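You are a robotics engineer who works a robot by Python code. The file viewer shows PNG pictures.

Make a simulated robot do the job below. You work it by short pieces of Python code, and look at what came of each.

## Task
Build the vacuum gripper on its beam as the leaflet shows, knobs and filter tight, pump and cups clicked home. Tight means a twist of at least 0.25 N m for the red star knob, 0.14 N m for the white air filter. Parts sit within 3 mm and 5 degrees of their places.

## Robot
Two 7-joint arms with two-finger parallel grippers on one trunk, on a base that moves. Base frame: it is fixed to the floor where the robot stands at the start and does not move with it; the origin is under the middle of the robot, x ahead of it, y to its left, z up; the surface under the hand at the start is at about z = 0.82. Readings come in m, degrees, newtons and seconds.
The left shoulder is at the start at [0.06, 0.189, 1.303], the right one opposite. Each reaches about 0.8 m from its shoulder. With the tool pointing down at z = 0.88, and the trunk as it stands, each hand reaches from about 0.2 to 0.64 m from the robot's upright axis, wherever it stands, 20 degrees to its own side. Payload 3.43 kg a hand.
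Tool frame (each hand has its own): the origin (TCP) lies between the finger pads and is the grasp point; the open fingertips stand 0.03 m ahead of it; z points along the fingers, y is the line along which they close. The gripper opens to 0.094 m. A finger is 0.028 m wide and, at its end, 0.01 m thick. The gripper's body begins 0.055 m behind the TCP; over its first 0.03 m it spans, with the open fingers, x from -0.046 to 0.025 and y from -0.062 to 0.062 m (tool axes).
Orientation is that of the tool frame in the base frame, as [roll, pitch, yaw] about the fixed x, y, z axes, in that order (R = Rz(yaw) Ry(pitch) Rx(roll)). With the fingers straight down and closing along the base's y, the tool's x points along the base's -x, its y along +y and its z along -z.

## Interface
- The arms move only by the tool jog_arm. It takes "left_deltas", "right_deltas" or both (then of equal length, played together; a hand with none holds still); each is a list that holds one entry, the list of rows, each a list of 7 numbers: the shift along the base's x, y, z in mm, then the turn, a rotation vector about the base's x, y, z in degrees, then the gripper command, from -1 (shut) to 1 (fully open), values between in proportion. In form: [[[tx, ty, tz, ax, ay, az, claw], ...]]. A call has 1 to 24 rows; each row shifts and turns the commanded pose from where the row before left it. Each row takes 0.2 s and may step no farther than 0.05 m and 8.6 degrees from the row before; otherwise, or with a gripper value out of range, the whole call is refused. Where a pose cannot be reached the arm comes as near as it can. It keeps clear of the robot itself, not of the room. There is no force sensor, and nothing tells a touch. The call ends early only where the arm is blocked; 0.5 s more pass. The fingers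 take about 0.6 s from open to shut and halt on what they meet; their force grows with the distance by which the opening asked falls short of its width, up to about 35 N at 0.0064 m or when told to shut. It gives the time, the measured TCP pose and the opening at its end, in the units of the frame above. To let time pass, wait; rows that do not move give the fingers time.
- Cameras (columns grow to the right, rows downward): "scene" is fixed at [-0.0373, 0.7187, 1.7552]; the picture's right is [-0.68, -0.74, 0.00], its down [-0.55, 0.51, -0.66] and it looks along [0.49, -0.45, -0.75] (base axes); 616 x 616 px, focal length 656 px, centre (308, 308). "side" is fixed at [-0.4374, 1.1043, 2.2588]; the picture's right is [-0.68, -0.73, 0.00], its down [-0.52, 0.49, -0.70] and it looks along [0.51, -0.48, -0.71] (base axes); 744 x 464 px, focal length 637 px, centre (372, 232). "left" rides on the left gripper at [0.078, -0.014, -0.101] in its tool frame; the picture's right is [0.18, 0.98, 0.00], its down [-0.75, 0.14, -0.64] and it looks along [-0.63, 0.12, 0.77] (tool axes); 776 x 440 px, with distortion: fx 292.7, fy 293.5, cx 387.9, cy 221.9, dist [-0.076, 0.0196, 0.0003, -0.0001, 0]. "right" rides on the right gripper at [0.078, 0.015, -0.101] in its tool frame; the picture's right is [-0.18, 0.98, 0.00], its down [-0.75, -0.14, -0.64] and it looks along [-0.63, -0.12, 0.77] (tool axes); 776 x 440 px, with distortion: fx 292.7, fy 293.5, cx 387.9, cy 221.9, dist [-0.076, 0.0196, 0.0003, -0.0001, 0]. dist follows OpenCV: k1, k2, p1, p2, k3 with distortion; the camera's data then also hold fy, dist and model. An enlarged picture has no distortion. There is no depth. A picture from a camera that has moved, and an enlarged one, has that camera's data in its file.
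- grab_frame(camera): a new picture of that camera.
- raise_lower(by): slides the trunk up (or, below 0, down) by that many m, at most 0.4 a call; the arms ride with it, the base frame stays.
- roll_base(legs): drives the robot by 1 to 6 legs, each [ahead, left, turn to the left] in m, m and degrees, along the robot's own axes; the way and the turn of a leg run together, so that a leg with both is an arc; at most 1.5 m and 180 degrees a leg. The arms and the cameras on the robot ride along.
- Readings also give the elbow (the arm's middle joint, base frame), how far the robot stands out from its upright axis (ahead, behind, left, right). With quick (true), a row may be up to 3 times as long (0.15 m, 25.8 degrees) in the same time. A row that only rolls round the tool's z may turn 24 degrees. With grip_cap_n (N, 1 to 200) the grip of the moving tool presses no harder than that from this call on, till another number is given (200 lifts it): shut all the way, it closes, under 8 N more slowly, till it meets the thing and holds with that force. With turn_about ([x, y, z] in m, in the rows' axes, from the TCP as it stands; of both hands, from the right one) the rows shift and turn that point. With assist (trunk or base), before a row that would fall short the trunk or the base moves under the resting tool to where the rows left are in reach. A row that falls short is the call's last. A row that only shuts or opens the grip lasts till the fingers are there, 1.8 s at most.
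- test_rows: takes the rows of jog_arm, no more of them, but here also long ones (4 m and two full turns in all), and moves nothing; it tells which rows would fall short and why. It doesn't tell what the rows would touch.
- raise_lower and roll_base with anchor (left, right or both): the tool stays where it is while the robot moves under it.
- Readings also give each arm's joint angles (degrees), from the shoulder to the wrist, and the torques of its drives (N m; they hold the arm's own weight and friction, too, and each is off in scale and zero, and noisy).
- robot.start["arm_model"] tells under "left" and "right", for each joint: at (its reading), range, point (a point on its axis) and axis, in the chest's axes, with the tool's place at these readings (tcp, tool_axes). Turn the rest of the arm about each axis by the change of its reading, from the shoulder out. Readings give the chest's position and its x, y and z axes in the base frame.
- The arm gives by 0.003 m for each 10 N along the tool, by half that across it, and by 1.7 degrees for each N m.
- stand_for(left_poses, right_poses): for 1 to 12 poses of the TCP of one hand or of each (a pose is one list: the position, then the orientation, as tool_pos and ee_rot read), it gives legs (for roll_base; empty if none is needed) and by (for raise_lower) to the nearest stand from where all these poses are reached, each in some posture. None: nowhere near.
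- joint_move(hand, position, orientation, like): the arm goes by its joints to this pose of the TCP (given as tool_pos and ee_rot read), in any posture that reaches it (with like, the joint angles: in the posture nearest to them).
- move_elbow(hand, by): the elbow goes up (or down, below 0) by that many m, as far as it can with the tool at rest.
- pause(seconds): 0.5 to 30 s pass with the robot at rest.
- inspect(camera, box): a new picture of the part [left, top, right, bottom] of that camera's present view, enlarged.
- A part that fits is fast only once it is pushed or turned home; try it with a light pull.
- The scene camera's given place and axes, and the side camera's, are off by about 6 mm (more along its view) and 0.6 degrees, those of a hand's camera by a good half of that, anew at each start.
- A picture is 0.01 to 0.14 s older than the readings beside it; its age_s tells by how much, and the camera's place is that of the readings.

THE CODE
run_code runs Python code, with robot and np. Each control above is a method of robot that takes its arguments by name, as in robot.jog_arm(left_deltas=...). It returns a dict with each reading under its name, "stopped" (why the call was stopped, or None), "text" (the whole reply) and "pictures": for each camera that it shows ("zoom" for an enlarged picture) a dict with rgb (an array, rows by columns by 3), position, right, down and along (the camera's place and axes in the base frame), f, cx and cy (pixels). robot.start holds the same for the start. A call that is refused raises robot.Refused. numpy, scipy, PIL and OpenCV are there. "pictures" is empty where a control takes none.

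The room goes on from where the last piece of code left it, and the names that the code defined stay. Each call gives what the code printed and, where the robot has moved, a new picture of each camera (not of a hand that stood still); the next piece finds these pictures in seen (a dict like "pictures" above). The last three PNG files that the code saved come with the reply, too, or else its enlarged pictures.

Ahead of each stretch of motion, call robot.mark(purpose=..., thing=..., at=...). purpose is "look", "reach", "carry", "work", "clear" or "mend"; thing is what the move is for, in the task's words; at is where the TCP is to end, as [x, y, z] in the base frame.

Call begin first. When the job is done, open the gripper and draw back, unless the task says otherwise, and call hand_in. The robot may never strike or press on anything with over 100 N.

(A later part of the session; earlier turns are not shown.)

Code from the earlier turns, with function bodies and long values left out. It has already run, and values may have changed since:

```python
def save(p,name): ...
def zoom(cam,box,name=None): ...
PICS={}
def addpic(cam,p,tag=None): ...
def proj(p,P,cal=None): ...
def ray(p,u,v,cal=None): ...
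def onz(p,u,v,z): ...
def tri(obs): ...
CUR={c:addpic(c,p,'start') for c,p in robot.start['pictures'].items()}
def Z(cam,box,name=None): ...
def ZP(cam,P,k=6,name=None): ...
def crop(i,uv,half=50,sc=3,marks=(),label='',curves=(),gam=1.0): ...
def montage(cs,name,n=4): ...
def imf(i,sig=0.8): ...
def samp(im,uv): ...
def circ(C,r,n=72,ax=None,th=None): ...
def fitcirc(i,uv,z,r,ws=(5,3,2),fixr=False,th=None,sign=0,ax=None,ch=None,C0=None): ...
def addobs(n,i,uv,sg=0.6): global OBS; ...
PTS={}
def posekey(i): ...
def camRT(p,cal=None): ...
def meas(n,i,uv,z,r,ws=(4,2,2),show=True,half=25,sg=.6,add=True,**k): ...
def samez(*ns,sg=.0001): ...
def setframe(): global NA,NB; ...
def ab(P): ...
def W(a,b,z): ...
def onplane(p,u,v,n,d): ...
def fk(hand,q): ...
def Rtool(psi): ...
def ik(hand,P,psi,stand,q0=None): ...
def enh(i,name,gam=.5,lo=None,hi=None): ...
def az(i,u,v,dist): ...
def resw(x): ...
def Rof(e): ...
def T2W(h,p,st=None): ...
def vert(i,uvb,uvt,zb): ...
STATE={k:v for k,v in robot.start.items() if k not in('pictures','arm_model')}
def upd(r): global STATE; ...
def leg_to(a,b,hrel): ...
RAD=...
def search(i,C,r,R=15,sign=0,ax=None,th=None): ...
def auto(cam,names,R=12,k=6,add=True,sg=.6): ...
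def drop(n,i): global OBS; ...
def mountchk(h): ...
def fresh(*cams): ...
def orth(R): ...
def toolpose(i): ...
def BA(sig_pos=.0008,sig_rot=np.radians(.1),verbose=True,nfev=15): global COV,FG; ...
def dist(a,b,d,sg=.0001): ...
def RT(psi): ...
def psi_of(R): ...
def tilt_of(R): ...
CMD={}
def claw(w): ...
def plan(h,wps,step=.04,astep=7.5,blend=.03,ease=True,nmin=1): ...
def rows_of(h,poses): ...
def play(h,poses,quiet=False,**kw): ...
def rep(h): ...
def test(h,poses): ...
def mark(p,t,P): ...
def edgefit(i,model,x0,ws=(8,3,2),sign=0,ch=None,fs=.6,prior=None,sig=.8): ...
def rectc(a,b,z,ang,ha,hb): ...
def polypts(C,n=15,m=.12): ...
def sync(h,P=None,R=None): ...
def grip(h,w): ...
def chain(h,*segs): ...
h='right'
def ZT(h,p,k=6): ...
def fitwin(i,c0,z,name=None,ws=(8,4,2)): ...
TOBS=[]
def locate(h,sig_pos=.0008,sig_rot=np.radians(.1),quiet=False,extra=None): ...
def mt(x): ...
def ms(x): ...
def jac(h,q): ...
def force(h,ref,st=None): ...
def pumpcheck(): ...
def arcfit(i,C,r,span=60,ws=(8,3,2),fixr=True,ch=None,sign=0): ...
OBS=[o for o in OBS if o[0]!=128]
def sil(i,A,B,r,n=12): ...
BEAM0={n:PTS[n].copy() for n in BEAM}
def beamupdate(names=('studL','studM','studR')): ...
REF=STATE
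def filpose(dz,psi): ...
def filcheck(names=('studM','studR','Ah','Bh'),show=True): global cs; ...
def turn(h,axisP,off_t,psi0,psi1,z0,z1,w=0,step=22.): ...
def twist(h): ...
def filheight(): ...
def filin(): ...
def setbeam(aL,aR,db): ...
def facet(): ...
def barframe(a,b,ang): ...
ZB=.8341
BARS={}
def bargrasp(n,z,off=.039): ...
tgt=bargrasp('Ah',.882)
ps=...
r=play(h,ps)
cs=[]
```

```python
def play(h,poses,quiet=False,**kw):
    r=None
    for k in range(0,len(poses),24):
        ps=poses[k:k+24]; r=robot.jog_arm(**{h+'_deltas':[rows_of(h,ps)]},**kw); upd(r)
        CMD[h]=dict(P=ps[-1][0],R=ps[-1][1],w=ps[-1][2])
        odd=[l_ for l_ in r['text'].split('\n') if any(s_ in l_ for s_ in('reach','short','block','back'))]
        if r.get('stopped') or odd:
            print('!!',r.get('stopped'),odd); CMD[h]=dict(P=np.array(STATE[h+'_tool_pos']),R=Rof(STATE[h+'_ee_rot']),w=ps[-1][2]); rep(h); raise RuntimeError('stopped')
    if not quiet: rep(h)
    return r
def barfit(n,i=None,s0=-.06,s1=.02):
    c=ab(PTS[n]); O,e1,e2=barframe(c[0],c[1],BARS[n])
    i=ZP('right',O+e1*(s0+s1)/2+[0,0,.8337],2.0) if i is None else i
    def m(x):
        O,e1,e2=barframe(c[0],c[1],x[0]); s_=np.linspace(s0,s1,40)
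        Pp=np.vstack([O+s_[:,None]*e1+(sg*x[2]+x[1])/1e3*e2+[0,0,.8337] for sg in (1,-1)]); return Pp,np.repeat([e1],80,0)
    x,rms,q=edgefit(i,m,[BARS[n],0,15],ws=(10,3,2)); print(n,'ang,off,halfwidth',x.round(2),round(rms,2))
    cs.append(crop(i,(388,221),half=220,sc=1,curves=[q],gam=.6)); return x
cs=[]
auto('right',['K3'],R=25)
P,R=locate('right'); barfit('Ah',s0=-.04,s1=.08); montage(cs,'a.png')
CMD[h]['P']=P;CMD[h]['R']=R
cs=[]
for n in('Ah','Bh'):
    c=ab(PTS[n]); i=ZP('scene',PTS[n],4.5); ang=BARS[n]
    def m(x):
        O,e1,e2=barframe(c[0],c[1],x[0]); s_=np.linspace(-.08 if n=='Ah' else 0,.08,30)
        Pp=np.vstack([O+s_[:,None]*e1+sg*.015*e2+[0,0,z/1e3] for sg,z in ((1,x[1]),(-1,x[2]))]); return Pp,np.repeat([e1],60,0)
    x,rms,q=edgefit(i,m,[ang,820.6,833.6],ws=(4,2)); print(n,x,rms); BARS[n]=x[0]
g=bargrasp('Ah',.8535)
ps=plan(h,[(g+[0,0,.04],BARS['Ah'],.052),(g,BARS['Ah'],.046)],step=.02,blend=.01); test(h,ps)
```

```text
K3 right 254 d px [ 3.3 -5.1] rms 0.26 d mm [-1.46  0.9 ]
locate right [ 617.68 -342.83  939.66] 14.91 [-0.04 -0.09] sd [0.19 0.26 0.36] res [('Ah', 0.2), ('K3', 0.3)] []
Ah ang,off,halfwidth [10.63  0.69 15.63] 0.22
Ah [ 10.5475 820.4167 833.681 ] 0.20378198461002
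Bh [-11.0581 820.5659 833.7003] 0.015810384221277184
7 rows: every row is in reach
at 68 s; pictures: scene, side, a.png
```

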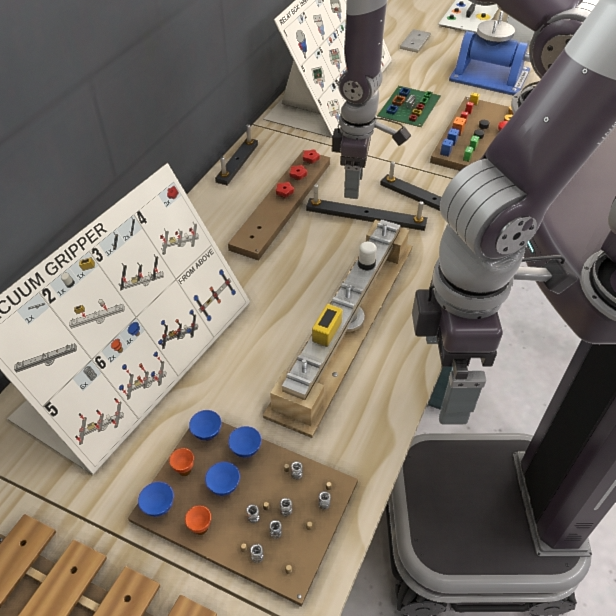

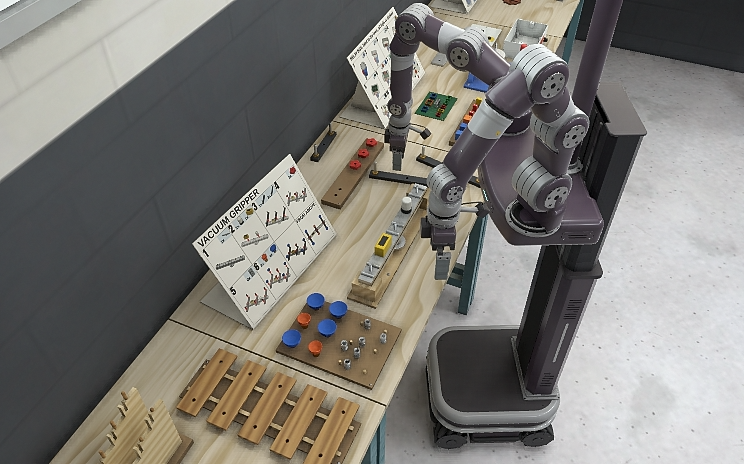

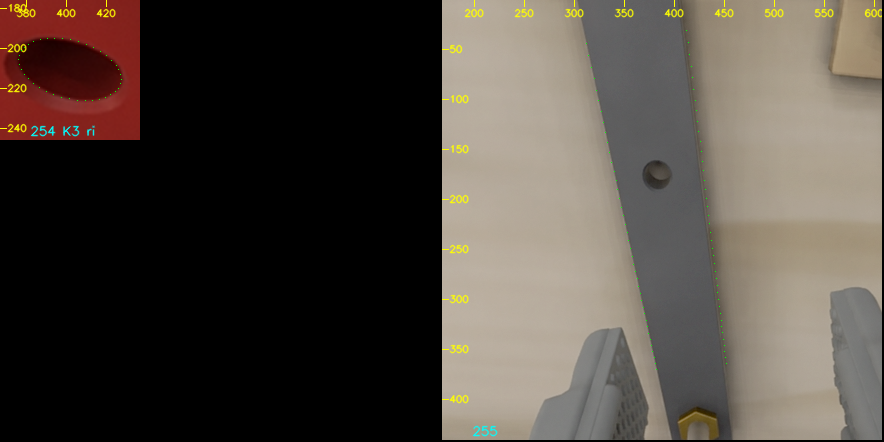

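```python
tgt=bargrasp('Ah',.887)
mark('reach','long bar',tgt)
r=play(h,chain(h,lambda:plan(h,[(tgt+[0,0,.012],BARS['Ah'],.052)],step=.02),lambda:plan(h,[(tgt,None,None)],step=.007,ease=False))); fresh('right','scene')
cs=[]; auto('right',['Ah','K3'],R=25); P,R=locate('right'); montage(cs,'a.png')
```

```text
t=69.2 right cmd [ 633.1 -363.2  887. ] 10.5 read-cmd [ 0.7 -1.5 -0. ] 0.1 [-0.22  0.06] w 0.0523 q [35.6, 70.6, 5.3, 102.1, -2.1, 2.2, -18.6] tau [1.25, -13.94, -6.82, -0.58, -0.04, -0.08, 0.38]
Ah right 260 d px [-9.2  7.9] rms 0.51 d mm [ 0.64 -0.79]
K3 right 261 d px [ 20.2 -24.7] rms 0.67 d mm [-6.65  4.81]
locate right [ 632.56 -362.7   891.65] 10.32 [-0.18 -0.05] sd [0.15 0.25 0.36] res [('Ah', 0.4), ('K3', 0.6)] []
at 69 s; pictures: scene, right, side, a.png
```

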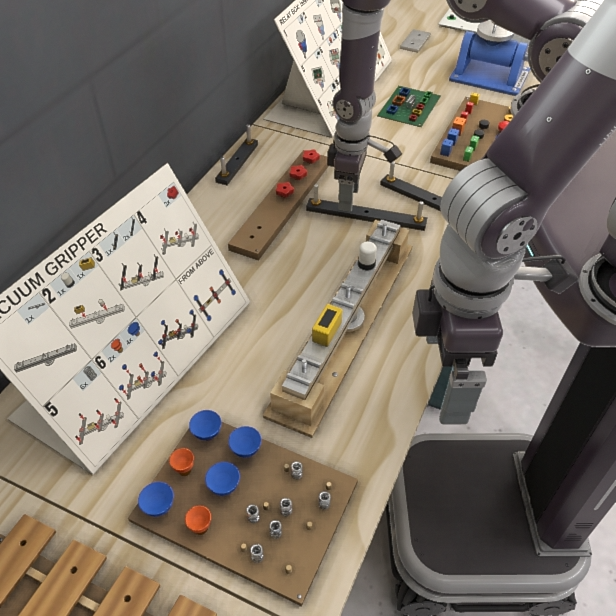

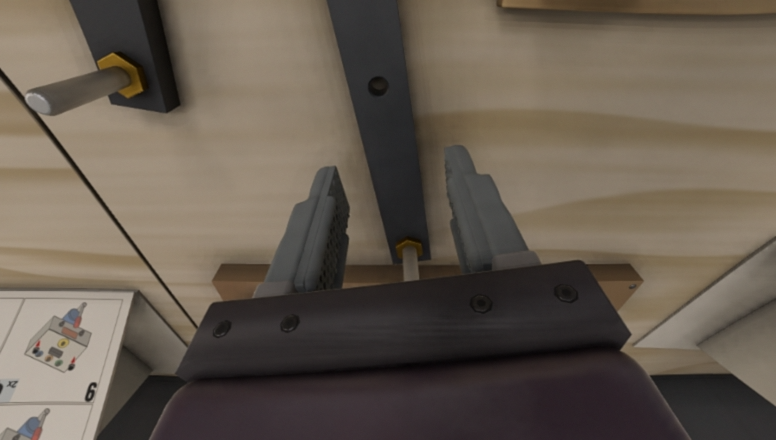

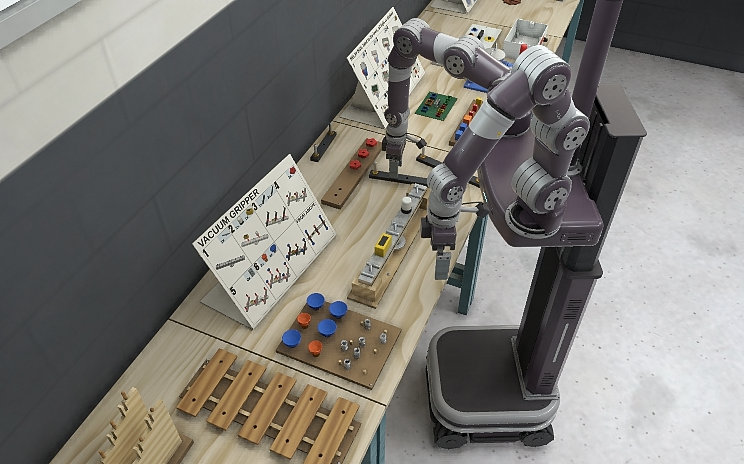

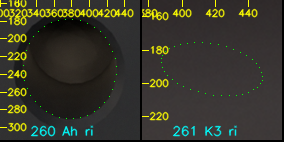

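```python
drop('K3',261)
def visible(h,C,m=.004,boxes=()):
    i=CUR[h]; P,R=toolpose(i); t=camRT(PICS[i])[1]; Rc=camRT(PICS[i])[0]
    if ((C-t)@Rc)[2]<.02: return False
    X=(C-t)@Rc
    if abs(X[0]/X[2])>1.55 or abs(X[1]/X[2])>.85: return False
    u,v=proj(i,C)
    if not(10<u<766 and 10<v<430): return False
    o=R.T@(t-P); d=R.T@(C-t); w=STATE[h+'_width']/2
    for lo,hi in [([-.046,-.062,-.13],[.025,.062,-.055]),([-.014,w-.003,-.055],[.014,w+.016,.029]),([-.014,-w-.016,-.055],[.014,-w+.003,.029])]+list(boxes):
        lo=np.array(lo)-m;hi=np.array(hi)+m; t1=(lo-o)/d;t2=(hi-o)/d
        if np.minimum(t1,t2).max()<min(np.maximum(t1,t2).min(),1): return False
    return True
SGN={n:-1 for n in('A1','A2','B1','B2','S1','S2')}
def auto(cam,names,R=25,k=6,add=True,sg=.8,boxes=(),maxrms=.62,quiet=False):
    out={};txt=[]
    for n in names:
        C=PTS[n]; r=RAD[n]
        if cam in('left','right') and not visible(cam,C,boxes=boxes): continue
        dist=np.linalg.norm(C-PICS[CUR[cam]]['position']); rp=r*PICS[CUR[cam]]['f']/dist
        kk=min(k,max(1.5,(30 if r<.01 else 110)/rp))
        i=ZP(cam,C,kk); p0=proj(i,C); s_=SGN.get(n,0)
        try: uv=search(i,C,r,int(R*kk/6)+3,sign=s_); f=fitcirc(i,uv,C[2],r,ws=(2.5,2),fixr=True,sign=s_)
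        except Exception as e: txt.append(n+' failed'); continue
        ok=f['rms']<maxrms
        if add and ok: addobs(n,i,f['uv'],sg)
        txt.append(f"{n}#{i} rms {f['rms']:.2f} d{((ab(f['C'])-ab(C))*1e3).round(1)[:2]}"+('' if ok else ' REJ'))
        hh=int(max(20,np.abs(f['curve']-f['uv']).max()*1.4))
        cs.append(crop(i,f['uv'],half=hh,sc=60/hh,label=n,curves=[f['curve']])); out[n]=f
    if not quiet: print(cam,'; '.join(txt))
    return out
for n,c,sg_,L in(('A1','Ah',-1,.112),('A2','Ah',1,.112),('B1','Bh',-1,.112),('B2','Bh',1,.112),('S1','Sh',1,.068),('S2','Sh',-1,.068)):
    cc=ab(PTS[c]); O,e1,e2=barframe(cc[0],cc[1],BARS[c]); PTS[n]=O+sg_*L*e1+[0,0,.8815]
OBS=[o for o in OBS if o[1] not in('A1','A2','B1','B2')]
cs=[]; o1=auto('scene',['A1','A2','B2','S1','S2'],R=6); 
P,R=locate('right'); o2=auto('right',['B2'],add=False)
print(ab(tri([(o1['B2']['i'],*o1['B2']['uv']),(o2['B2']['i'],*o2['B2']['uv'])])[0])*1e3,ab(PTS['B2'])*1e3)
montage(cs,'a.png',8)
sync(h)
g=bargrasp('Ah',.8535)
mark('reach','long bar',g)
play(h,chain(h,lambda:plan(h,[(g,BARS['Ah'],.044)],step=.014),lambda:grip(h,0))); fresh('right','scene')
```

```text
scene A1#262 rms 0.23 d[ 0.2 -1. ]; A2#263 rms 0.39 d[-1.1 -0.4]; B2#264 rms 0.46 d[-1.5  1. ]; S1#265 rms 0.22 d[-1.6  1. ]; S2#266 rms 0.43 d[-4.7  3.8]
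locate right [ 633.95 -362.65  886.44] 10.63 [-0.25 -0.02] sd [0.24 0.24 0.59] res [('Ah', 0.1)] []
right B2#267 rms 0.27 d[ 0.  -0.8]
[ 591.0817 -517.5815  865.0502] [ 586.1475 -496.3922  881.5   ]
sync right actual-cmd [ 0.82  0.56 -0.56] [-0.12  0.22  0.08]
t=71.2 right cmd [ 633.1 -363.2  853.5] 10.5 read-cmd [-1.  -2.2 -0.5] -0.0 [ 0.12 -0.08] w 0.0297 q [35.9, 76.2, 5.8, 97.2, -0.1, 0.5, -20.7] tau [0.95, -13.34, -6.56, -0.58, -0.11, -0.1, 0.44]
at 71 s; pictures: scene, right, side, a.png
```

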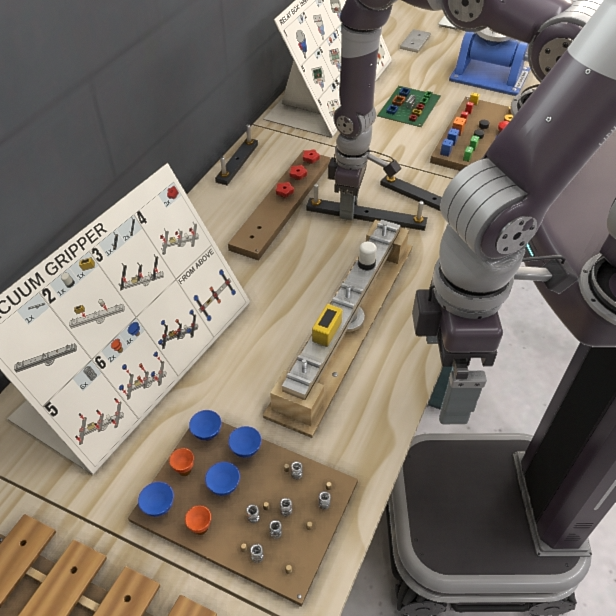

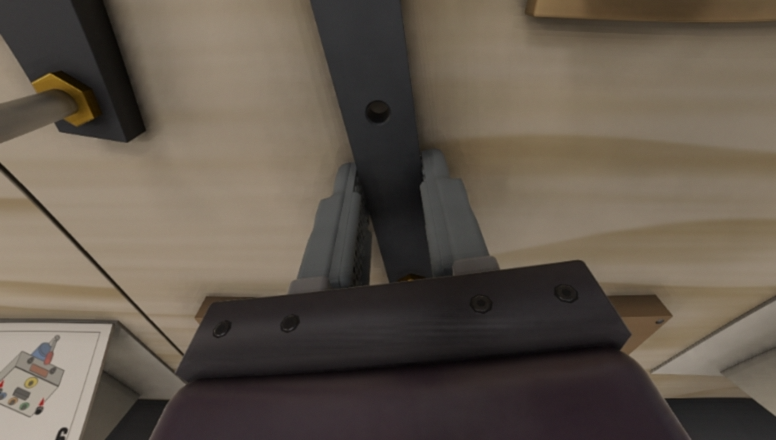

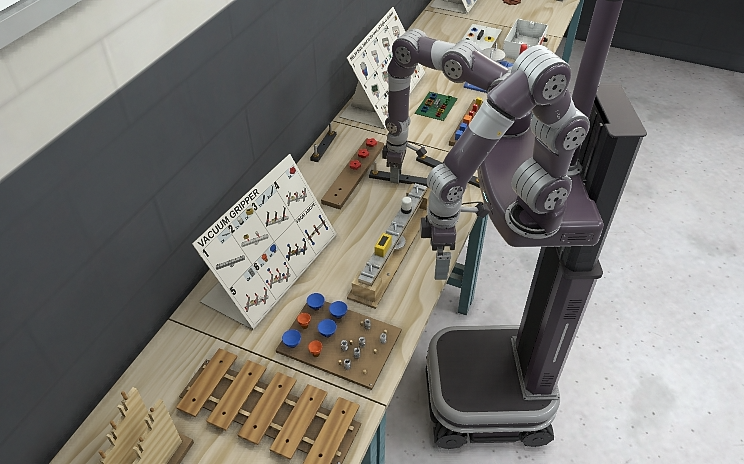

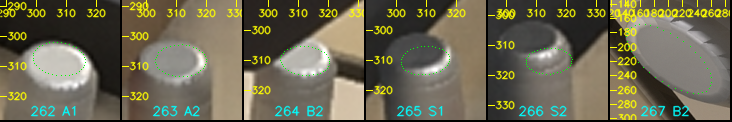

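```python
OBS=[o for o in OBS if o[1] not in('A1','A2','B1','B2','S1','S2')]
def holeintool(guess):
    P,R=toolpose(CUR['right']); i=ZT('right',guess,5)
    uv=search(i,P+R@guess,.0045,25); f=fitcirc(i,uv,(P+R@guess)[2],.0045,ws=(3,2),fixr=True); ht=R.T@(f['C']-P)
    cs.append(crop(i,f['uv'],half=80,sc=1.5,curves=[f['curve']],gam=.5))
    i2=ZT('right',guess+[.005,0,0],1.9)
    def m(x):
        s_=np.linspace(.024,.075,40); Pp=np.vstack([np.stack([s_,sg*.015+x[0]/1e3+np.radians(x[1])*(s_-ht[0]),0*s_+x[2]/1e3+np.radians(x[3])*(s_-ht[0])],1) for sg in(1,-1)]); return P+Pp@R.T,np.repeat([R[:,0]],80,0)
    x,rms,q=edgefit(i2,m,[0,0,guess[2]*1e3,0],ws=(8,3,2)); cs.append(crop(i2,(388,221),half=200,sc=.6,curves=[q],gam=.5))
    print('hole in tool',(ht*1e3).round(2),'edges: y,yaw,z,pitch',x.round(2),round(rms,2)); return ht,x
cs=[]
o=auto('scene',['Ah'],R=6,add=False); PTS['Ah']=o['Ah']['C']
auto('right',['Ah']); P,R=locate('right')
ht,x=holeintool(R.T@(PTS['Ah']-P)); montage(cs,'a.png')
beamupdate(('studL','studR'))
sync(h)
def barpose(stud,dz,psi=0):  # dz: bar underside above the beam's top
    R=RT(psi); return np.array([PTS[stud][0],PTS[stud][1],.8951+.013+dz])-R@ht
tgt=barpose('studL',.036)
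ps=chain(h,lambda:plan(h,[(CMD[h]['P']+[0,0,.07],10,None),(W(.625,-.33,1.0),8,None),(W(.56,.07,1.005),0,None),(tgt+[0,0,.014],0,None)],blend=.025,step=.037),lambda:plan(h,[(tgt,0,None)],step=.007,ease=False)); test(h,ps)
mark('carry','long bar',tgt)
r=play(h,ps); fresh('right','scene')
```

```text
scene Ah#270 rms 0.27 d[-0.1 -0.5]
right Ah#271 rms 0.28 d[-0. -0.]
locate right [ 632.44 -363.87  852.87] 10.5 [ 0.1  -0.04] sd [0.25 0.2  0.54] res [('Ah', 0.2)] []
hole in tool [38.41  0.   19.42] edges: y,yaw,z,pitch [ 0.   -0.1  19.61  0.47] 0.15
studL [ 0.36 -0.48] 0.22; studR [ 0.31 -0.5 ] 0.13; 
sync right actual-cmd [-0.7  -0.65 -0.63] [ 0.   -0.11 -0.05]
21 rows: every row is in reach
t=76.4 right cmd [553.9 108.9 963.5] 0.0 read-cmd [-0.4  1.3  2.8] 0.2 [0.2 0. ] w 0.0297 q [-31.0, 71.2, -2.2, 77.5, -0.2, 33.1, 56.4] tau [1.31, -17.35, -10.04, -3.21, 0.01, 0.05, 0.37]
at 76 s; pictures: scene, right, side, a.png
```

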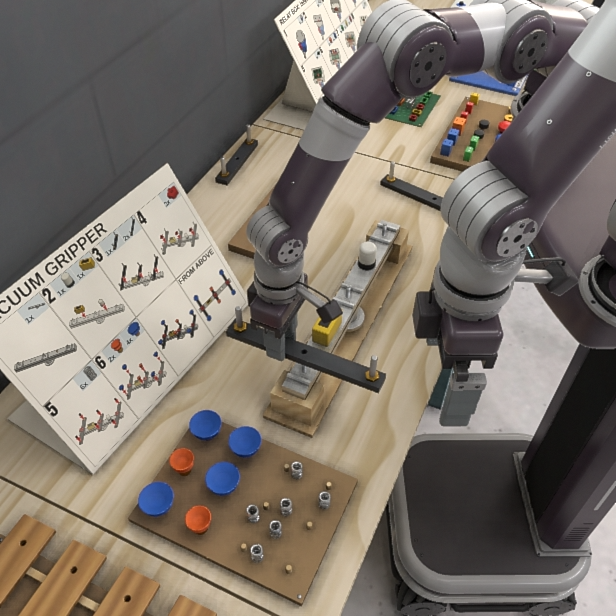

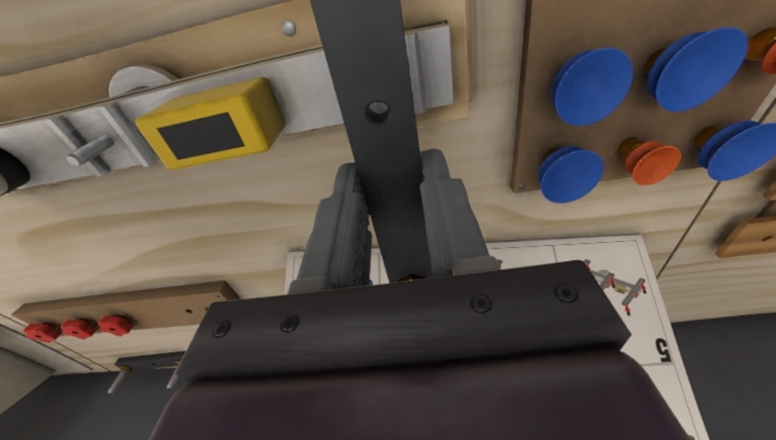

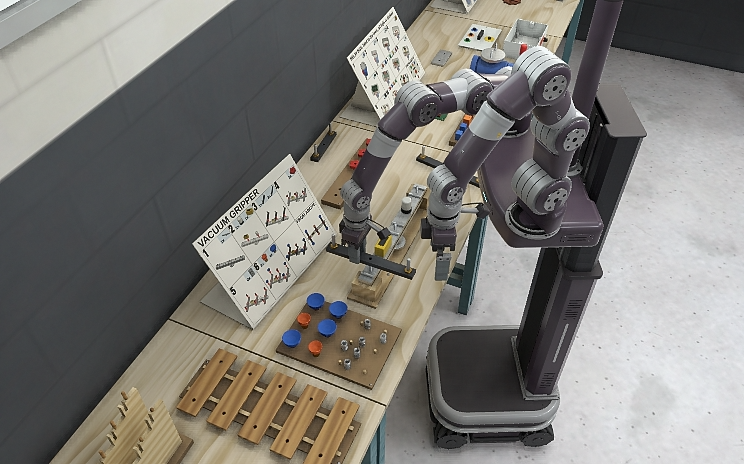

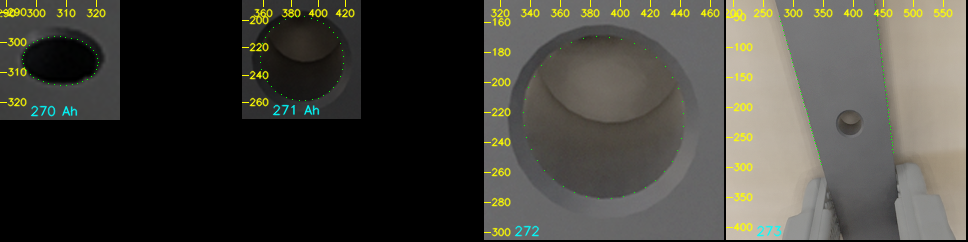

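```python
BARBOX=[([-.1,-.016,.018],[.175,.016,.034])]
def barcheck(stud,marks,sceneok=True):
    global ht,cs
    cs=[]
    auto('right',marks,boxes=BARBOX); P,R=locate('right',quiet=True)
    ht,x=holeintool(ht)
    if sceneok:
        C=P+R@ht; i=ZP('scene',C,6); f=fitcirc(i,search(i,C,.0045,8),C[2],.0045,ws=(2.5,2),fixr=True); print('scene hole - hand estimate',((ab(f['C'])-ab(C))*1e3).round(2),round(f['rms'],2))
        cs.append(crop(i,f['uv'],half=30,sc=2,curves=[f['curve']],gam=.6))
        if f['rms']<.45: TOBS.append((i,posekey(CUR['right']),ht.copy(),*f['uv'],.8))
    P,R=locate('right'); d=(ab(P+R@ht)-ab(PTS[stud]))*1e3
    print('hole - stud',d[:2].round(2),'underside above beam',round(((P+R@ht)[2]-.013-.8951)*1e3,2),'bar yaw',round(psi_of(R)-x[1],2))
    montage(cs,'a.png',5); return P,R
P,R=barcheck('studL',['dome','studM','b1','b2','b3','o1','K1','K2'])
```

```text
right dome#278 rms 0.31 d[2.1 0.2]; studM#279 rms 0.24 d[ 2. -0.]; b1#280 rms 0.23 d[1.9 0.3]; b2#281 rms 0.23 d[1.9 0.3]; b3#282 rms 0.31 d[1.9 0.4]; o1#283 rms 0.24 d[1.9 0.5]; K1#284 rms 0.45 d[ 2.8 -0.5]; K2#285 rms 0.48 d[ 2.9 -0.5]
hole in tool [38.45  0.01 19.42] edges: y,yaw,z,pitch [-0.02  0.06 19.82 -0.44] 0.16
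scene hole - hand estimate [ 0.02 -0.02  0.  ] 0.2
locate right [553.66 109.68 966.01] 0.17 [0.16 0.11] sd [0.09 0.16 0.08] res [('dome', 0.5), ('studM', 0.2), ('b1', 0.5), ('b2', 0.2), ('b3', 0.2), ('o1', 0.3), ('K1', 0.1), ('K2', 0.1)] [0.1]
hole - stud [-0.22  0.74] underside above beam 38.38 bar yaw 0.12
at 76 s; pictures: a.png
```

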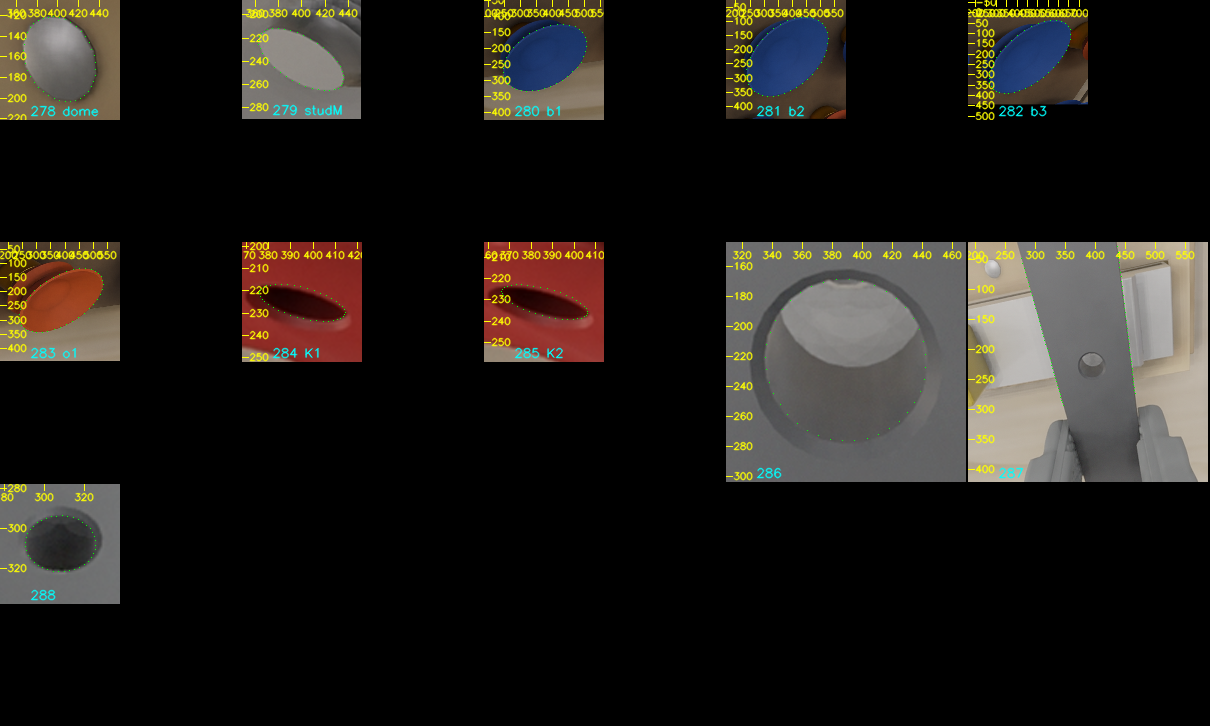

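```python
def lowerbar(stud,marks,sceneok=True):
    global REF
    sync(h); REF=STATE; mark('carry','bar',barpose(stud,0))
    play(h,[(barpose(stud,z),RT(0),0) for z in(.034,.030,.027,.0245,.022)]); F=force(h,REF); fresh('right','scene')
    P,R=barcheck(stud,marks,sceneok); zz=(P+R@ht)[2]-.013-.8951
    return zz,F
zz,F=lowerbar('studL',['dome','studM','b1','b2','b3'])
```

```text
sync right actual-cmd [-0.23  0.81  2.49] [ 0.16 -0.11  0.17]
t=77.7 right cmd [553.9 108.9 949.5] 0.0 read-cmd [ 1.  -1.2 -1.2] -0.2 [-0.2 -0.4] w 0.0297 q [-30.8, 73.7, -1.9, 75.6, -0.1, 32.8, 56.7] tau [1.01, -17.5, -9.69, -3.12, 0.11, 0.03, 0.32]
  force on tool (a,b,z) [0.8 0.1 0.1] Mz -0.04 dtau [-0.3  -0.15  0.35  0.09  0.1  -0.02 -0.05]
right dome#291 rms 0.41 d[0.7 1.2]; studM#292 rms 0.34 d[0.6 1.9]; b1#293 rms 0.45 d[-0.1  0.8]; b2#294 rms 0.61 d[0.4 0.7]; b3#295 rms 0.46 d[0.1 0.7]
hole in tool [38.42  0.03 19.42] edges: y,yaw,z,pitch [ 0.2  -0.34 18.29  2.22] 0.27
scene hole - hand estimate [-0.04 -0.19  0.  ] 0.19
locate right [553.81 108.12 949.46] -0.36 [-0.16 -0.24] sd [0.15 0.2  0.08] res [('dome', 0.3), ('studM', 0.2), ('b1', 0.9), ('b2', 1.1), ('b3', 0.5)] [0.5]
hole - stud [-0.15 -0.56] underside above beam 22.05 bar yaw -0.02
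at 78 s; pictures: scene, right, side, a.png
```

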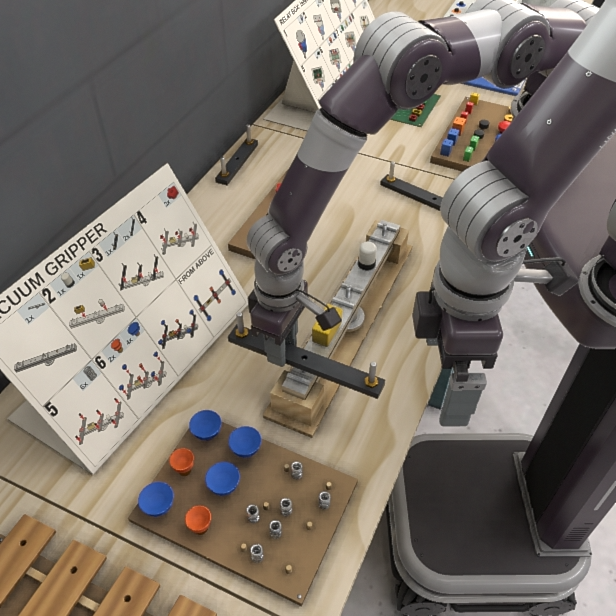

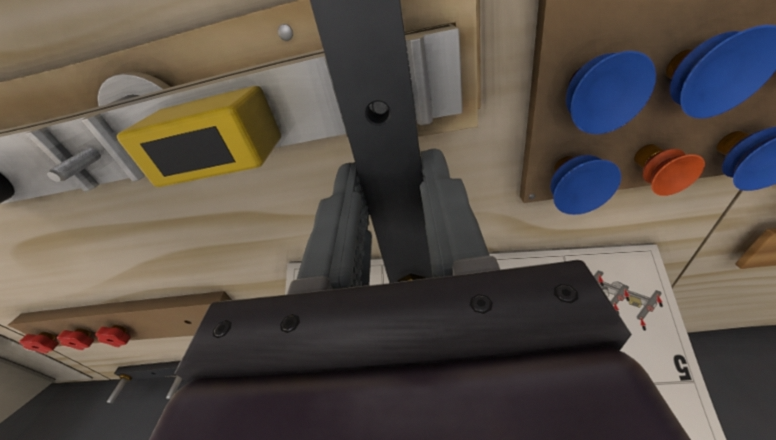

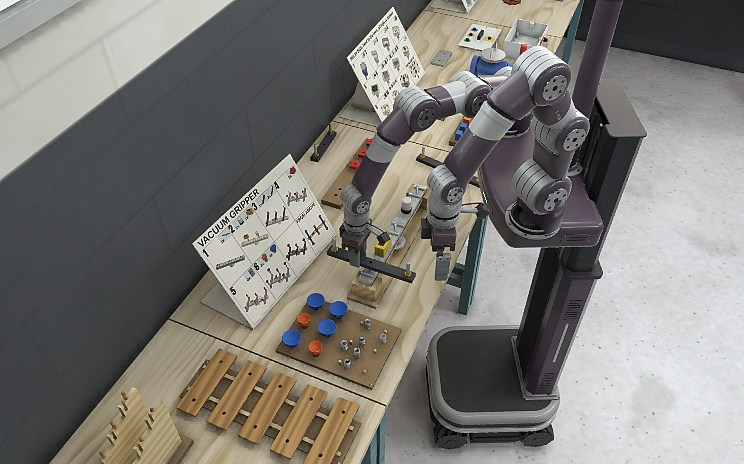

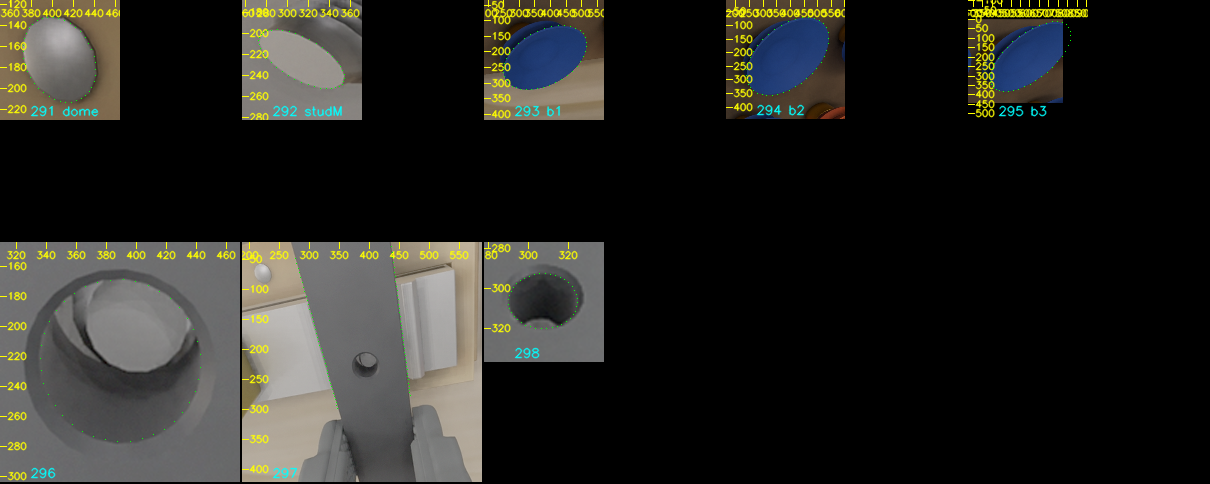

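```python
def seatbar(stud,marks,sceneok=True):
    P,R=toolpose(CUR[h]); CMD[h]['P']=(CMD[h]['P']+P)/2; CMD[h]['P'][2]=P[2]
    play(h,[(barpose(stud,z),RT(0),0) for z in(.017,.012,.008,.004,.001,-.001)]); F=force(h,REF); fresh('right','scene')
    P,R=barcheck(stud,marks,sceneok); return (P+R@ht)[2]-.013-.8951,F
zz,F=seatbar('studL',['dome','studM','b1','b2'])
```

```text
t=79.1 right cmd [553.9 108.8 926.5] 0.0 read-cmd [ 0.6 -1.7  1.3] -0.4 [-0.3 -0.1] w 0.0297 q [-30.7, 77.0, -1.5, 72.7, 0.2, 31.8, 56.4] tau [1.82, -14.57, -8.16, -2.0, -0.31, 0.33, 0.35]
  force on tool (a,b,z) [-0.6  1.3  4.6] Mz -0.03 dtau [ 0.51  2.78  1.88  1.21 -0.32  0.28 -0.02]
right dome#301 rms 0.26 d[0.5 0.2]; b1#302 rms 0.43 d[-0.5 -0.5]; b2#303 rms 0.39 d[0.  0.1]
hole in tool [38.46  0.03 19.42] edges: y,yaw,z,pitch [ 0.08 -0.17 16.69  5.2 ] 0.26
scene hole - hand estimate [-0.14 -1.58  0.  ] 0.47
locate right [554.45 108.66 928.02] -0.42 [-0.21 -0.06] sd [0.23 0.3  0.2 ] res [('dome', 0.5), ('b1', 2.0), ('b2', 1.5)] []
hole - stud [0.44 0.08] underside above beam 0.64 bar yaw -0.24
at 79 s; pictures: scene, right, side, a.png
```

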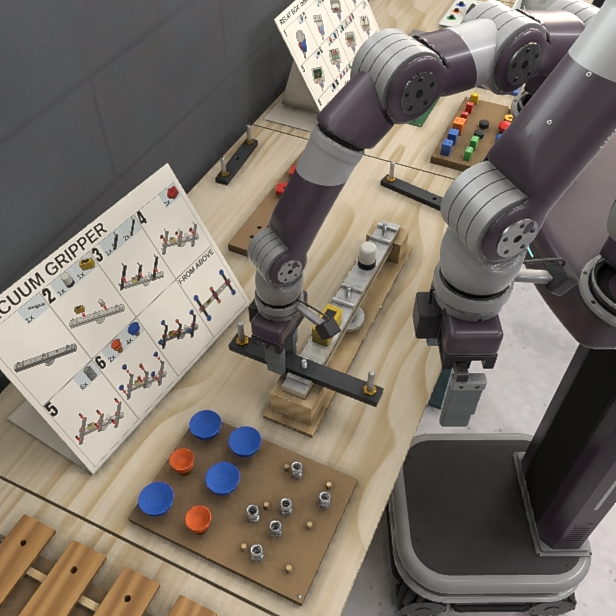

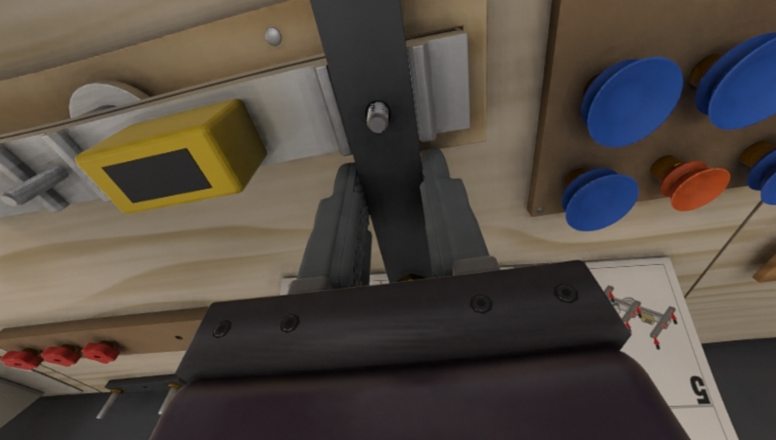

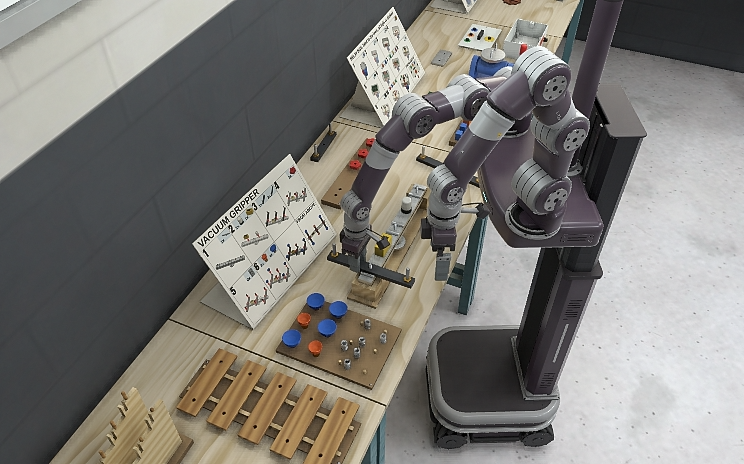

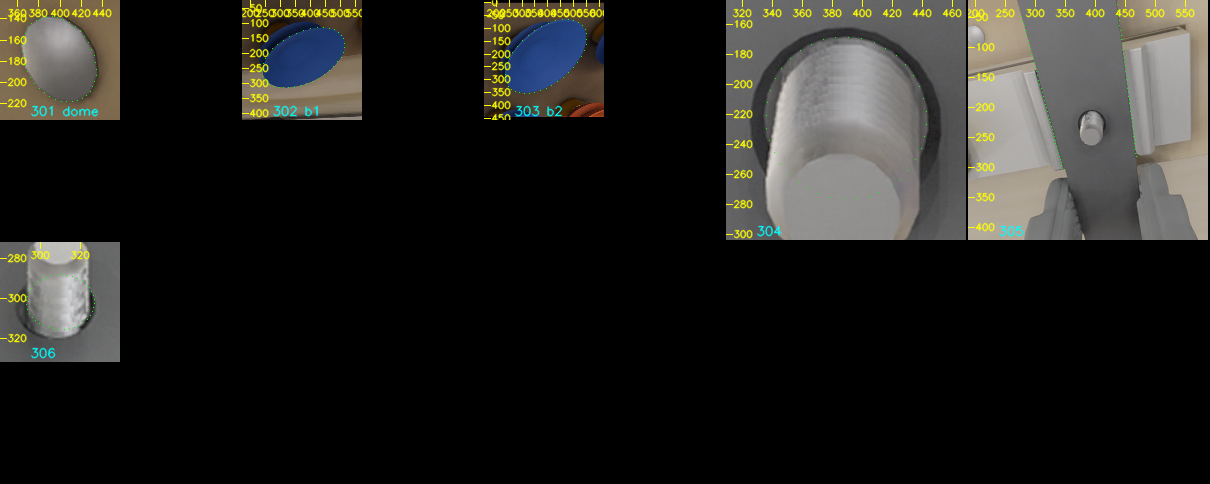

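```python
mark('clear','long bar',CMD[h]['P']+[0,0,.06])
play(h,grip(h,.048),quiet=True)
tgt=bargrasp('Bh',.884)
ps=chain(h,lambda:plan(h,[(CMD[h]['P']+[0,0,.06],0,.05),(W(.56,.05,1.005),-1,.052),(W(.54,-.30,1.0),-8,.052),(W(.516,-.47,.95),-11,.052),(tgt+[0,0,.014],BARS['Bh'],.052)],blend=.03,step=.038),lambda:plan(h,[(tgt,None,None)],step=.007,ease=False)); test(h,ps)
mark('reach','long bar',tgt)
r=play(h,ps); fresh('right','scene')
cs=[]; auto('right',['Bh','K2','K3']); P,R=locate('right'); montage(cs,'a.png')
i=ZP('scene',W(.515,.109,.91),3.5,'b.png')
```

```text
23 rows: every row is in reach
t=84.8 right cmd [ 514.5 -482.4  884. ] -11.1 read-cmd [ 1.7 -1.2  1.1] 0.1 [-0.02 -0.1 ] w 0.0529 q [63.7, 42.7, 55.8, 81.3, -30.8, 0.1, 3.6] tau [1.05, -10.51, -6.32, -0.61, 0.0, 0.01, 0.41]
right Bh#309 rms 0.24 d[ 0.3 -1.2]
locate right [ 515.22 -482.76  884.37] -10.98 [ 0.02 -0.06] sd [0.26 0.22 0.6 ] res [('Bh', 0.3)] []
b.png = pic 310
at 85 s; pictures: scene, right, side, a.png, b.png
```

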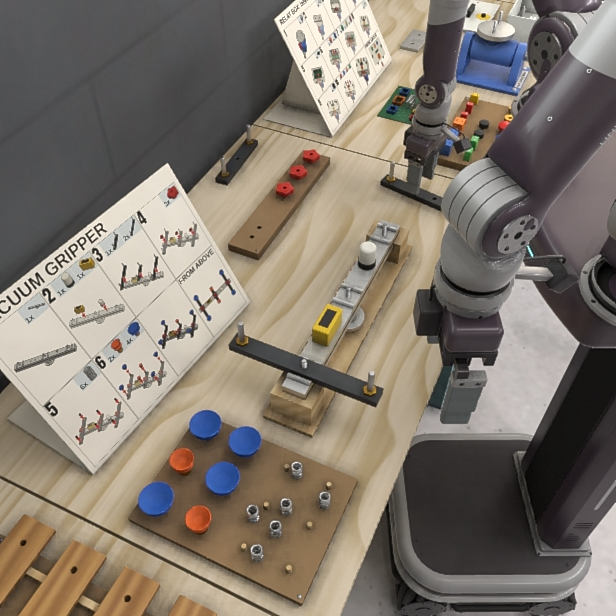

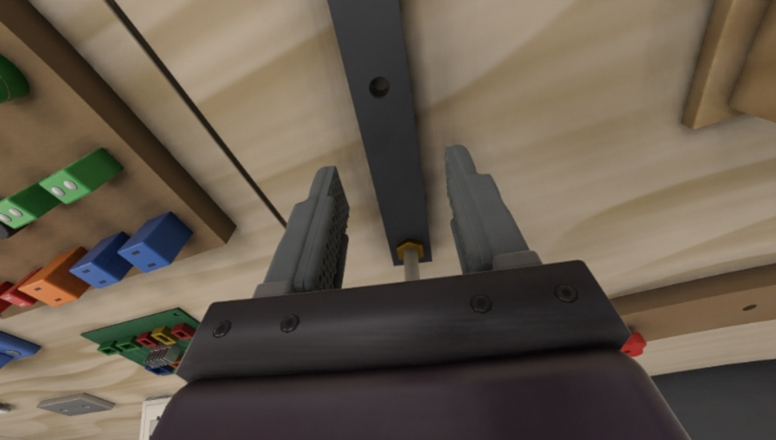

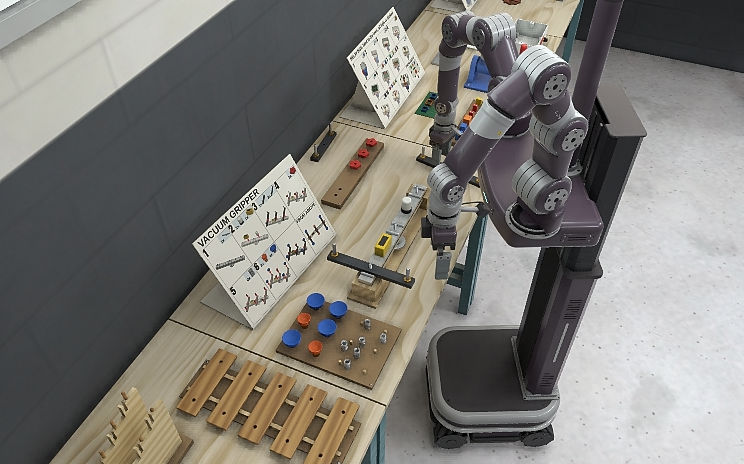

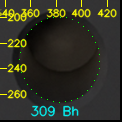

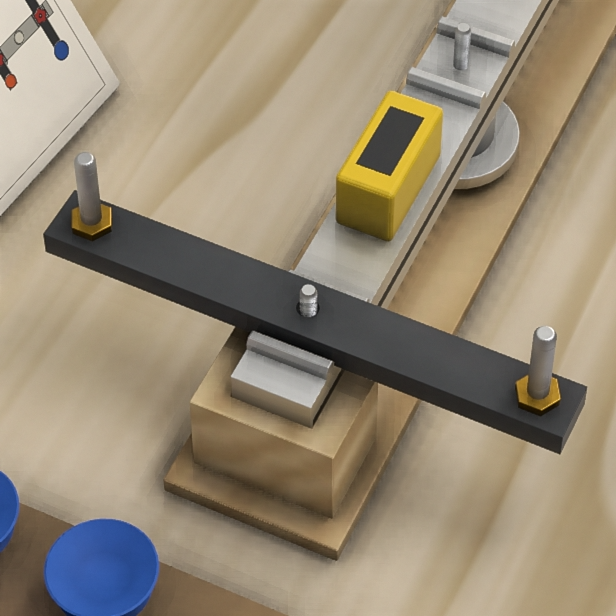

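```python
sync(h)
g=bargrasp('Bh',.8535)
mark('reach','long bar',g)
play(h,chain(h,lambda:plan(h,[(g,BARS['Bh'],.044)],step=.014),lambda:grip(h,0))); fresh('right','scene')
assert abs(STATE['right_width']-.0297)<.001
cs=[]; auto('right',['Bh']); P,R=locate('right')
g0=R.T@(PTS['Bh']-P); g0[2]=P[2]-.8334
ht,x=holeintool(g0)
beamupdate(('studL','studR'))
CMD[h]['P'][2]=P[2]
tgt=barpose('studR',.036)
ps=chain(h,lambda:plan(h,[(CMD[h]['P']+[0,0,.06],-10,None),(W(.525,-.42,.985),-7,None),(W(.55,-.28,.995),-1,None),(tgt+[0,0,.014],0,None)],blend=.025,step=.032),lambda:plan(h,[(tgt,0,None)],step=.007,ease=False)); test(h,ps)
mark('carry','long bar',tgt)
r=play(h,ps); fresh('right','scene')
P,R=barcheck('studR',['studM','K1','K2','K3','th1','pscr'])
```

```text
sync right actual-cmd [ 0.72 -0.37  0.37] [-0.05 -0.04  0.08]
t=87.1 right cmd [ 514.5 -482.4  853.5] -11.1 read-cmd [-0.6 -1.4  0.8] -0.4 [-0.1   0.02] w 0.0298 q [63.7, 47.5, 59.1, 73.3, -30.4, 0.2, 3.7] tau [0.56, -10.62, -5.39, -0.51, -0.02, 0.11, 0.39]
right Bh#313 rms 0.29 d[-0.9 -0.5]
locate right [ 514.81 -482.58  854.14] -11.44 [-0.12 -0.  ] sd [0.25 0.2  0.56] res [('Bh', 0.3)] []
hole in tool [39.35 -0.15 20.74] edges: y,yaw,z,pitch [-0.24 -0.55 21.44  1.88] 0.23
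studL [ 0.36 -0.51] 0.07; studR [ 0.31 -0.5 ] 0.17; 
15 rows: every row is in reach
t=91.2 right cmd [ 555.1 -250.4  964.8] 0.0 read-cmd [-0.2  2.8 -0.9] -0.4 [ 0.1 -0.2] w 0.0298 q [14.7, 27.0, 52.1, 99.5, -10.2, 1.3, 21.3] tau [1.6, -10.76, -7.11, -1.16, -0.14, 0.05, 0.41]
right 
hole in tool [39.43 -0.1  20.74] edges: y,yaw,z,pitch [-0.15 -0.1  21.04 -0.2 ] 0.04
scene hole - hand estimate [-0.03 -0.04  0.  ] 0.19
locate right [ 554.75 -248.18  963.79] -0.32 [ 0.14 -0.23] sd [0.37 0.42 0.42] res [] [0.0]
hole - stud [-0.4   2.38] underside above beam 34.85 bar yaw -0.22
at 91 s; pictures: scene, right, side, a.png
```

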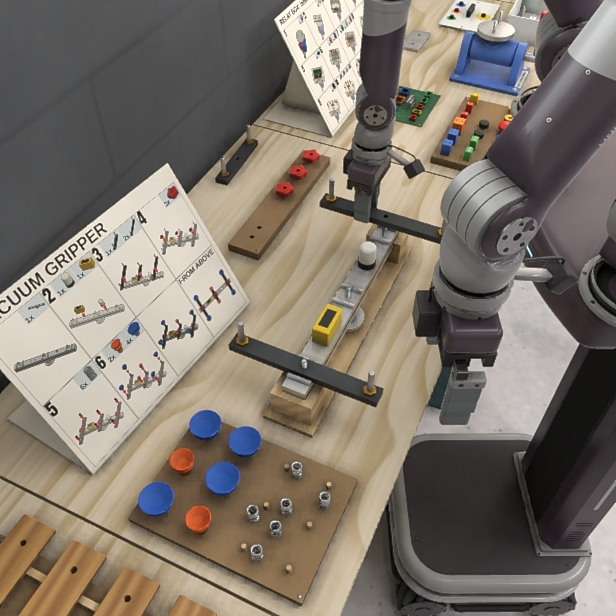

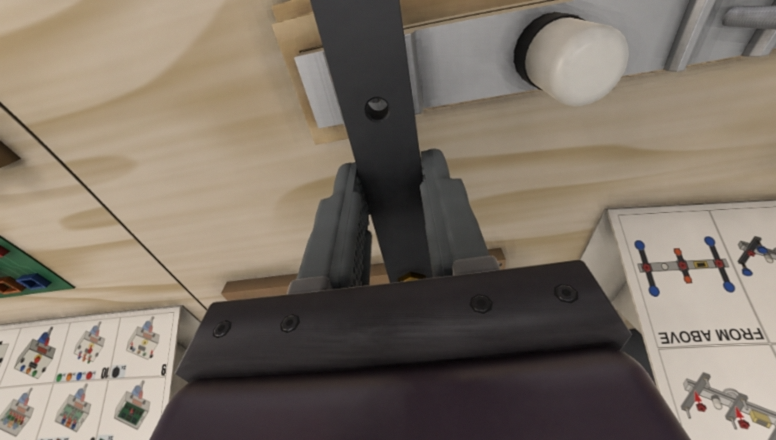

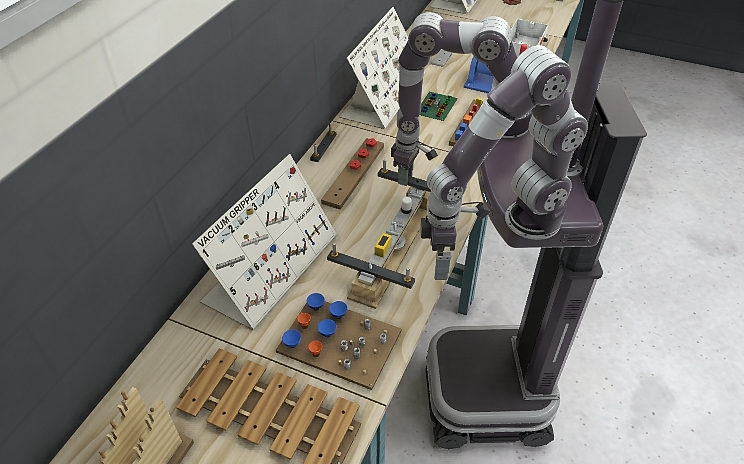

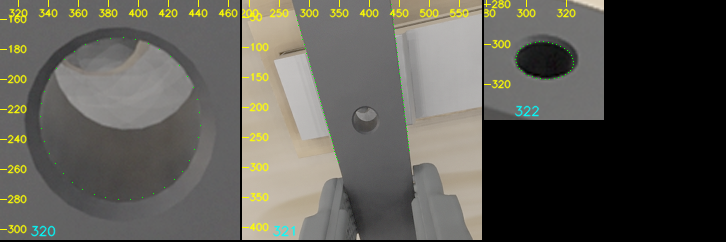

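```python
BEAM0['filb']=np.r_[BEAM0['nip'][:2],.9091]; setbeam(.36,.31,-.5)
def lm_filter(h='right'):
    C=PTS['filb']; i=ZP(h,C,3); f=arcfit(i,C,.0155,ch=[1,1,1],ws=(12,4,2),span=55); print('filter lm',((ab(f['C'])-ab(C))*1e3).round(2),round(f['rms'],2))
    if f['rms']<.6: addobs('filb',i,f['uv'],1.2)
    return crop(i,f['uv'],half=140,sc=1,curves=[f['curve']])
i=ZP('scene',PTS['filb'],6); f=arcfit(i,PTS['filb'],.0155,ch=[1,1,1]); print('scene filter',((ab(f['C'])-ab(PTS['filb']))*1e3).round(2))
c1=lm_filter(); P,R=locate('right'); print('hole - stud',((ab(P+R@ht)-ab(PTS['studR']))*1e3).round(2))
i=ZT('right',ht,6); montage([c1,crop(i,proj(i,P+R@ht),half=100,sc=2,gam=.7,curves=[proj(i,circ(PTS['studR'],.003))])],'b.png')
```

```text
scene filter [-0.18  0.37 -0.  ]
filter lm [-0.24  0.68  0.  ] 0.22
locate right [ 554.98 -248.66  963.46] -0.34 [ 0.16 -0.25] sd [0.24 0.26 0.25] res [('filb', 0.5)] [0.4]
hole - stud [-0.17  1.91 19.59]
at 91 s; pictures: b.png
```

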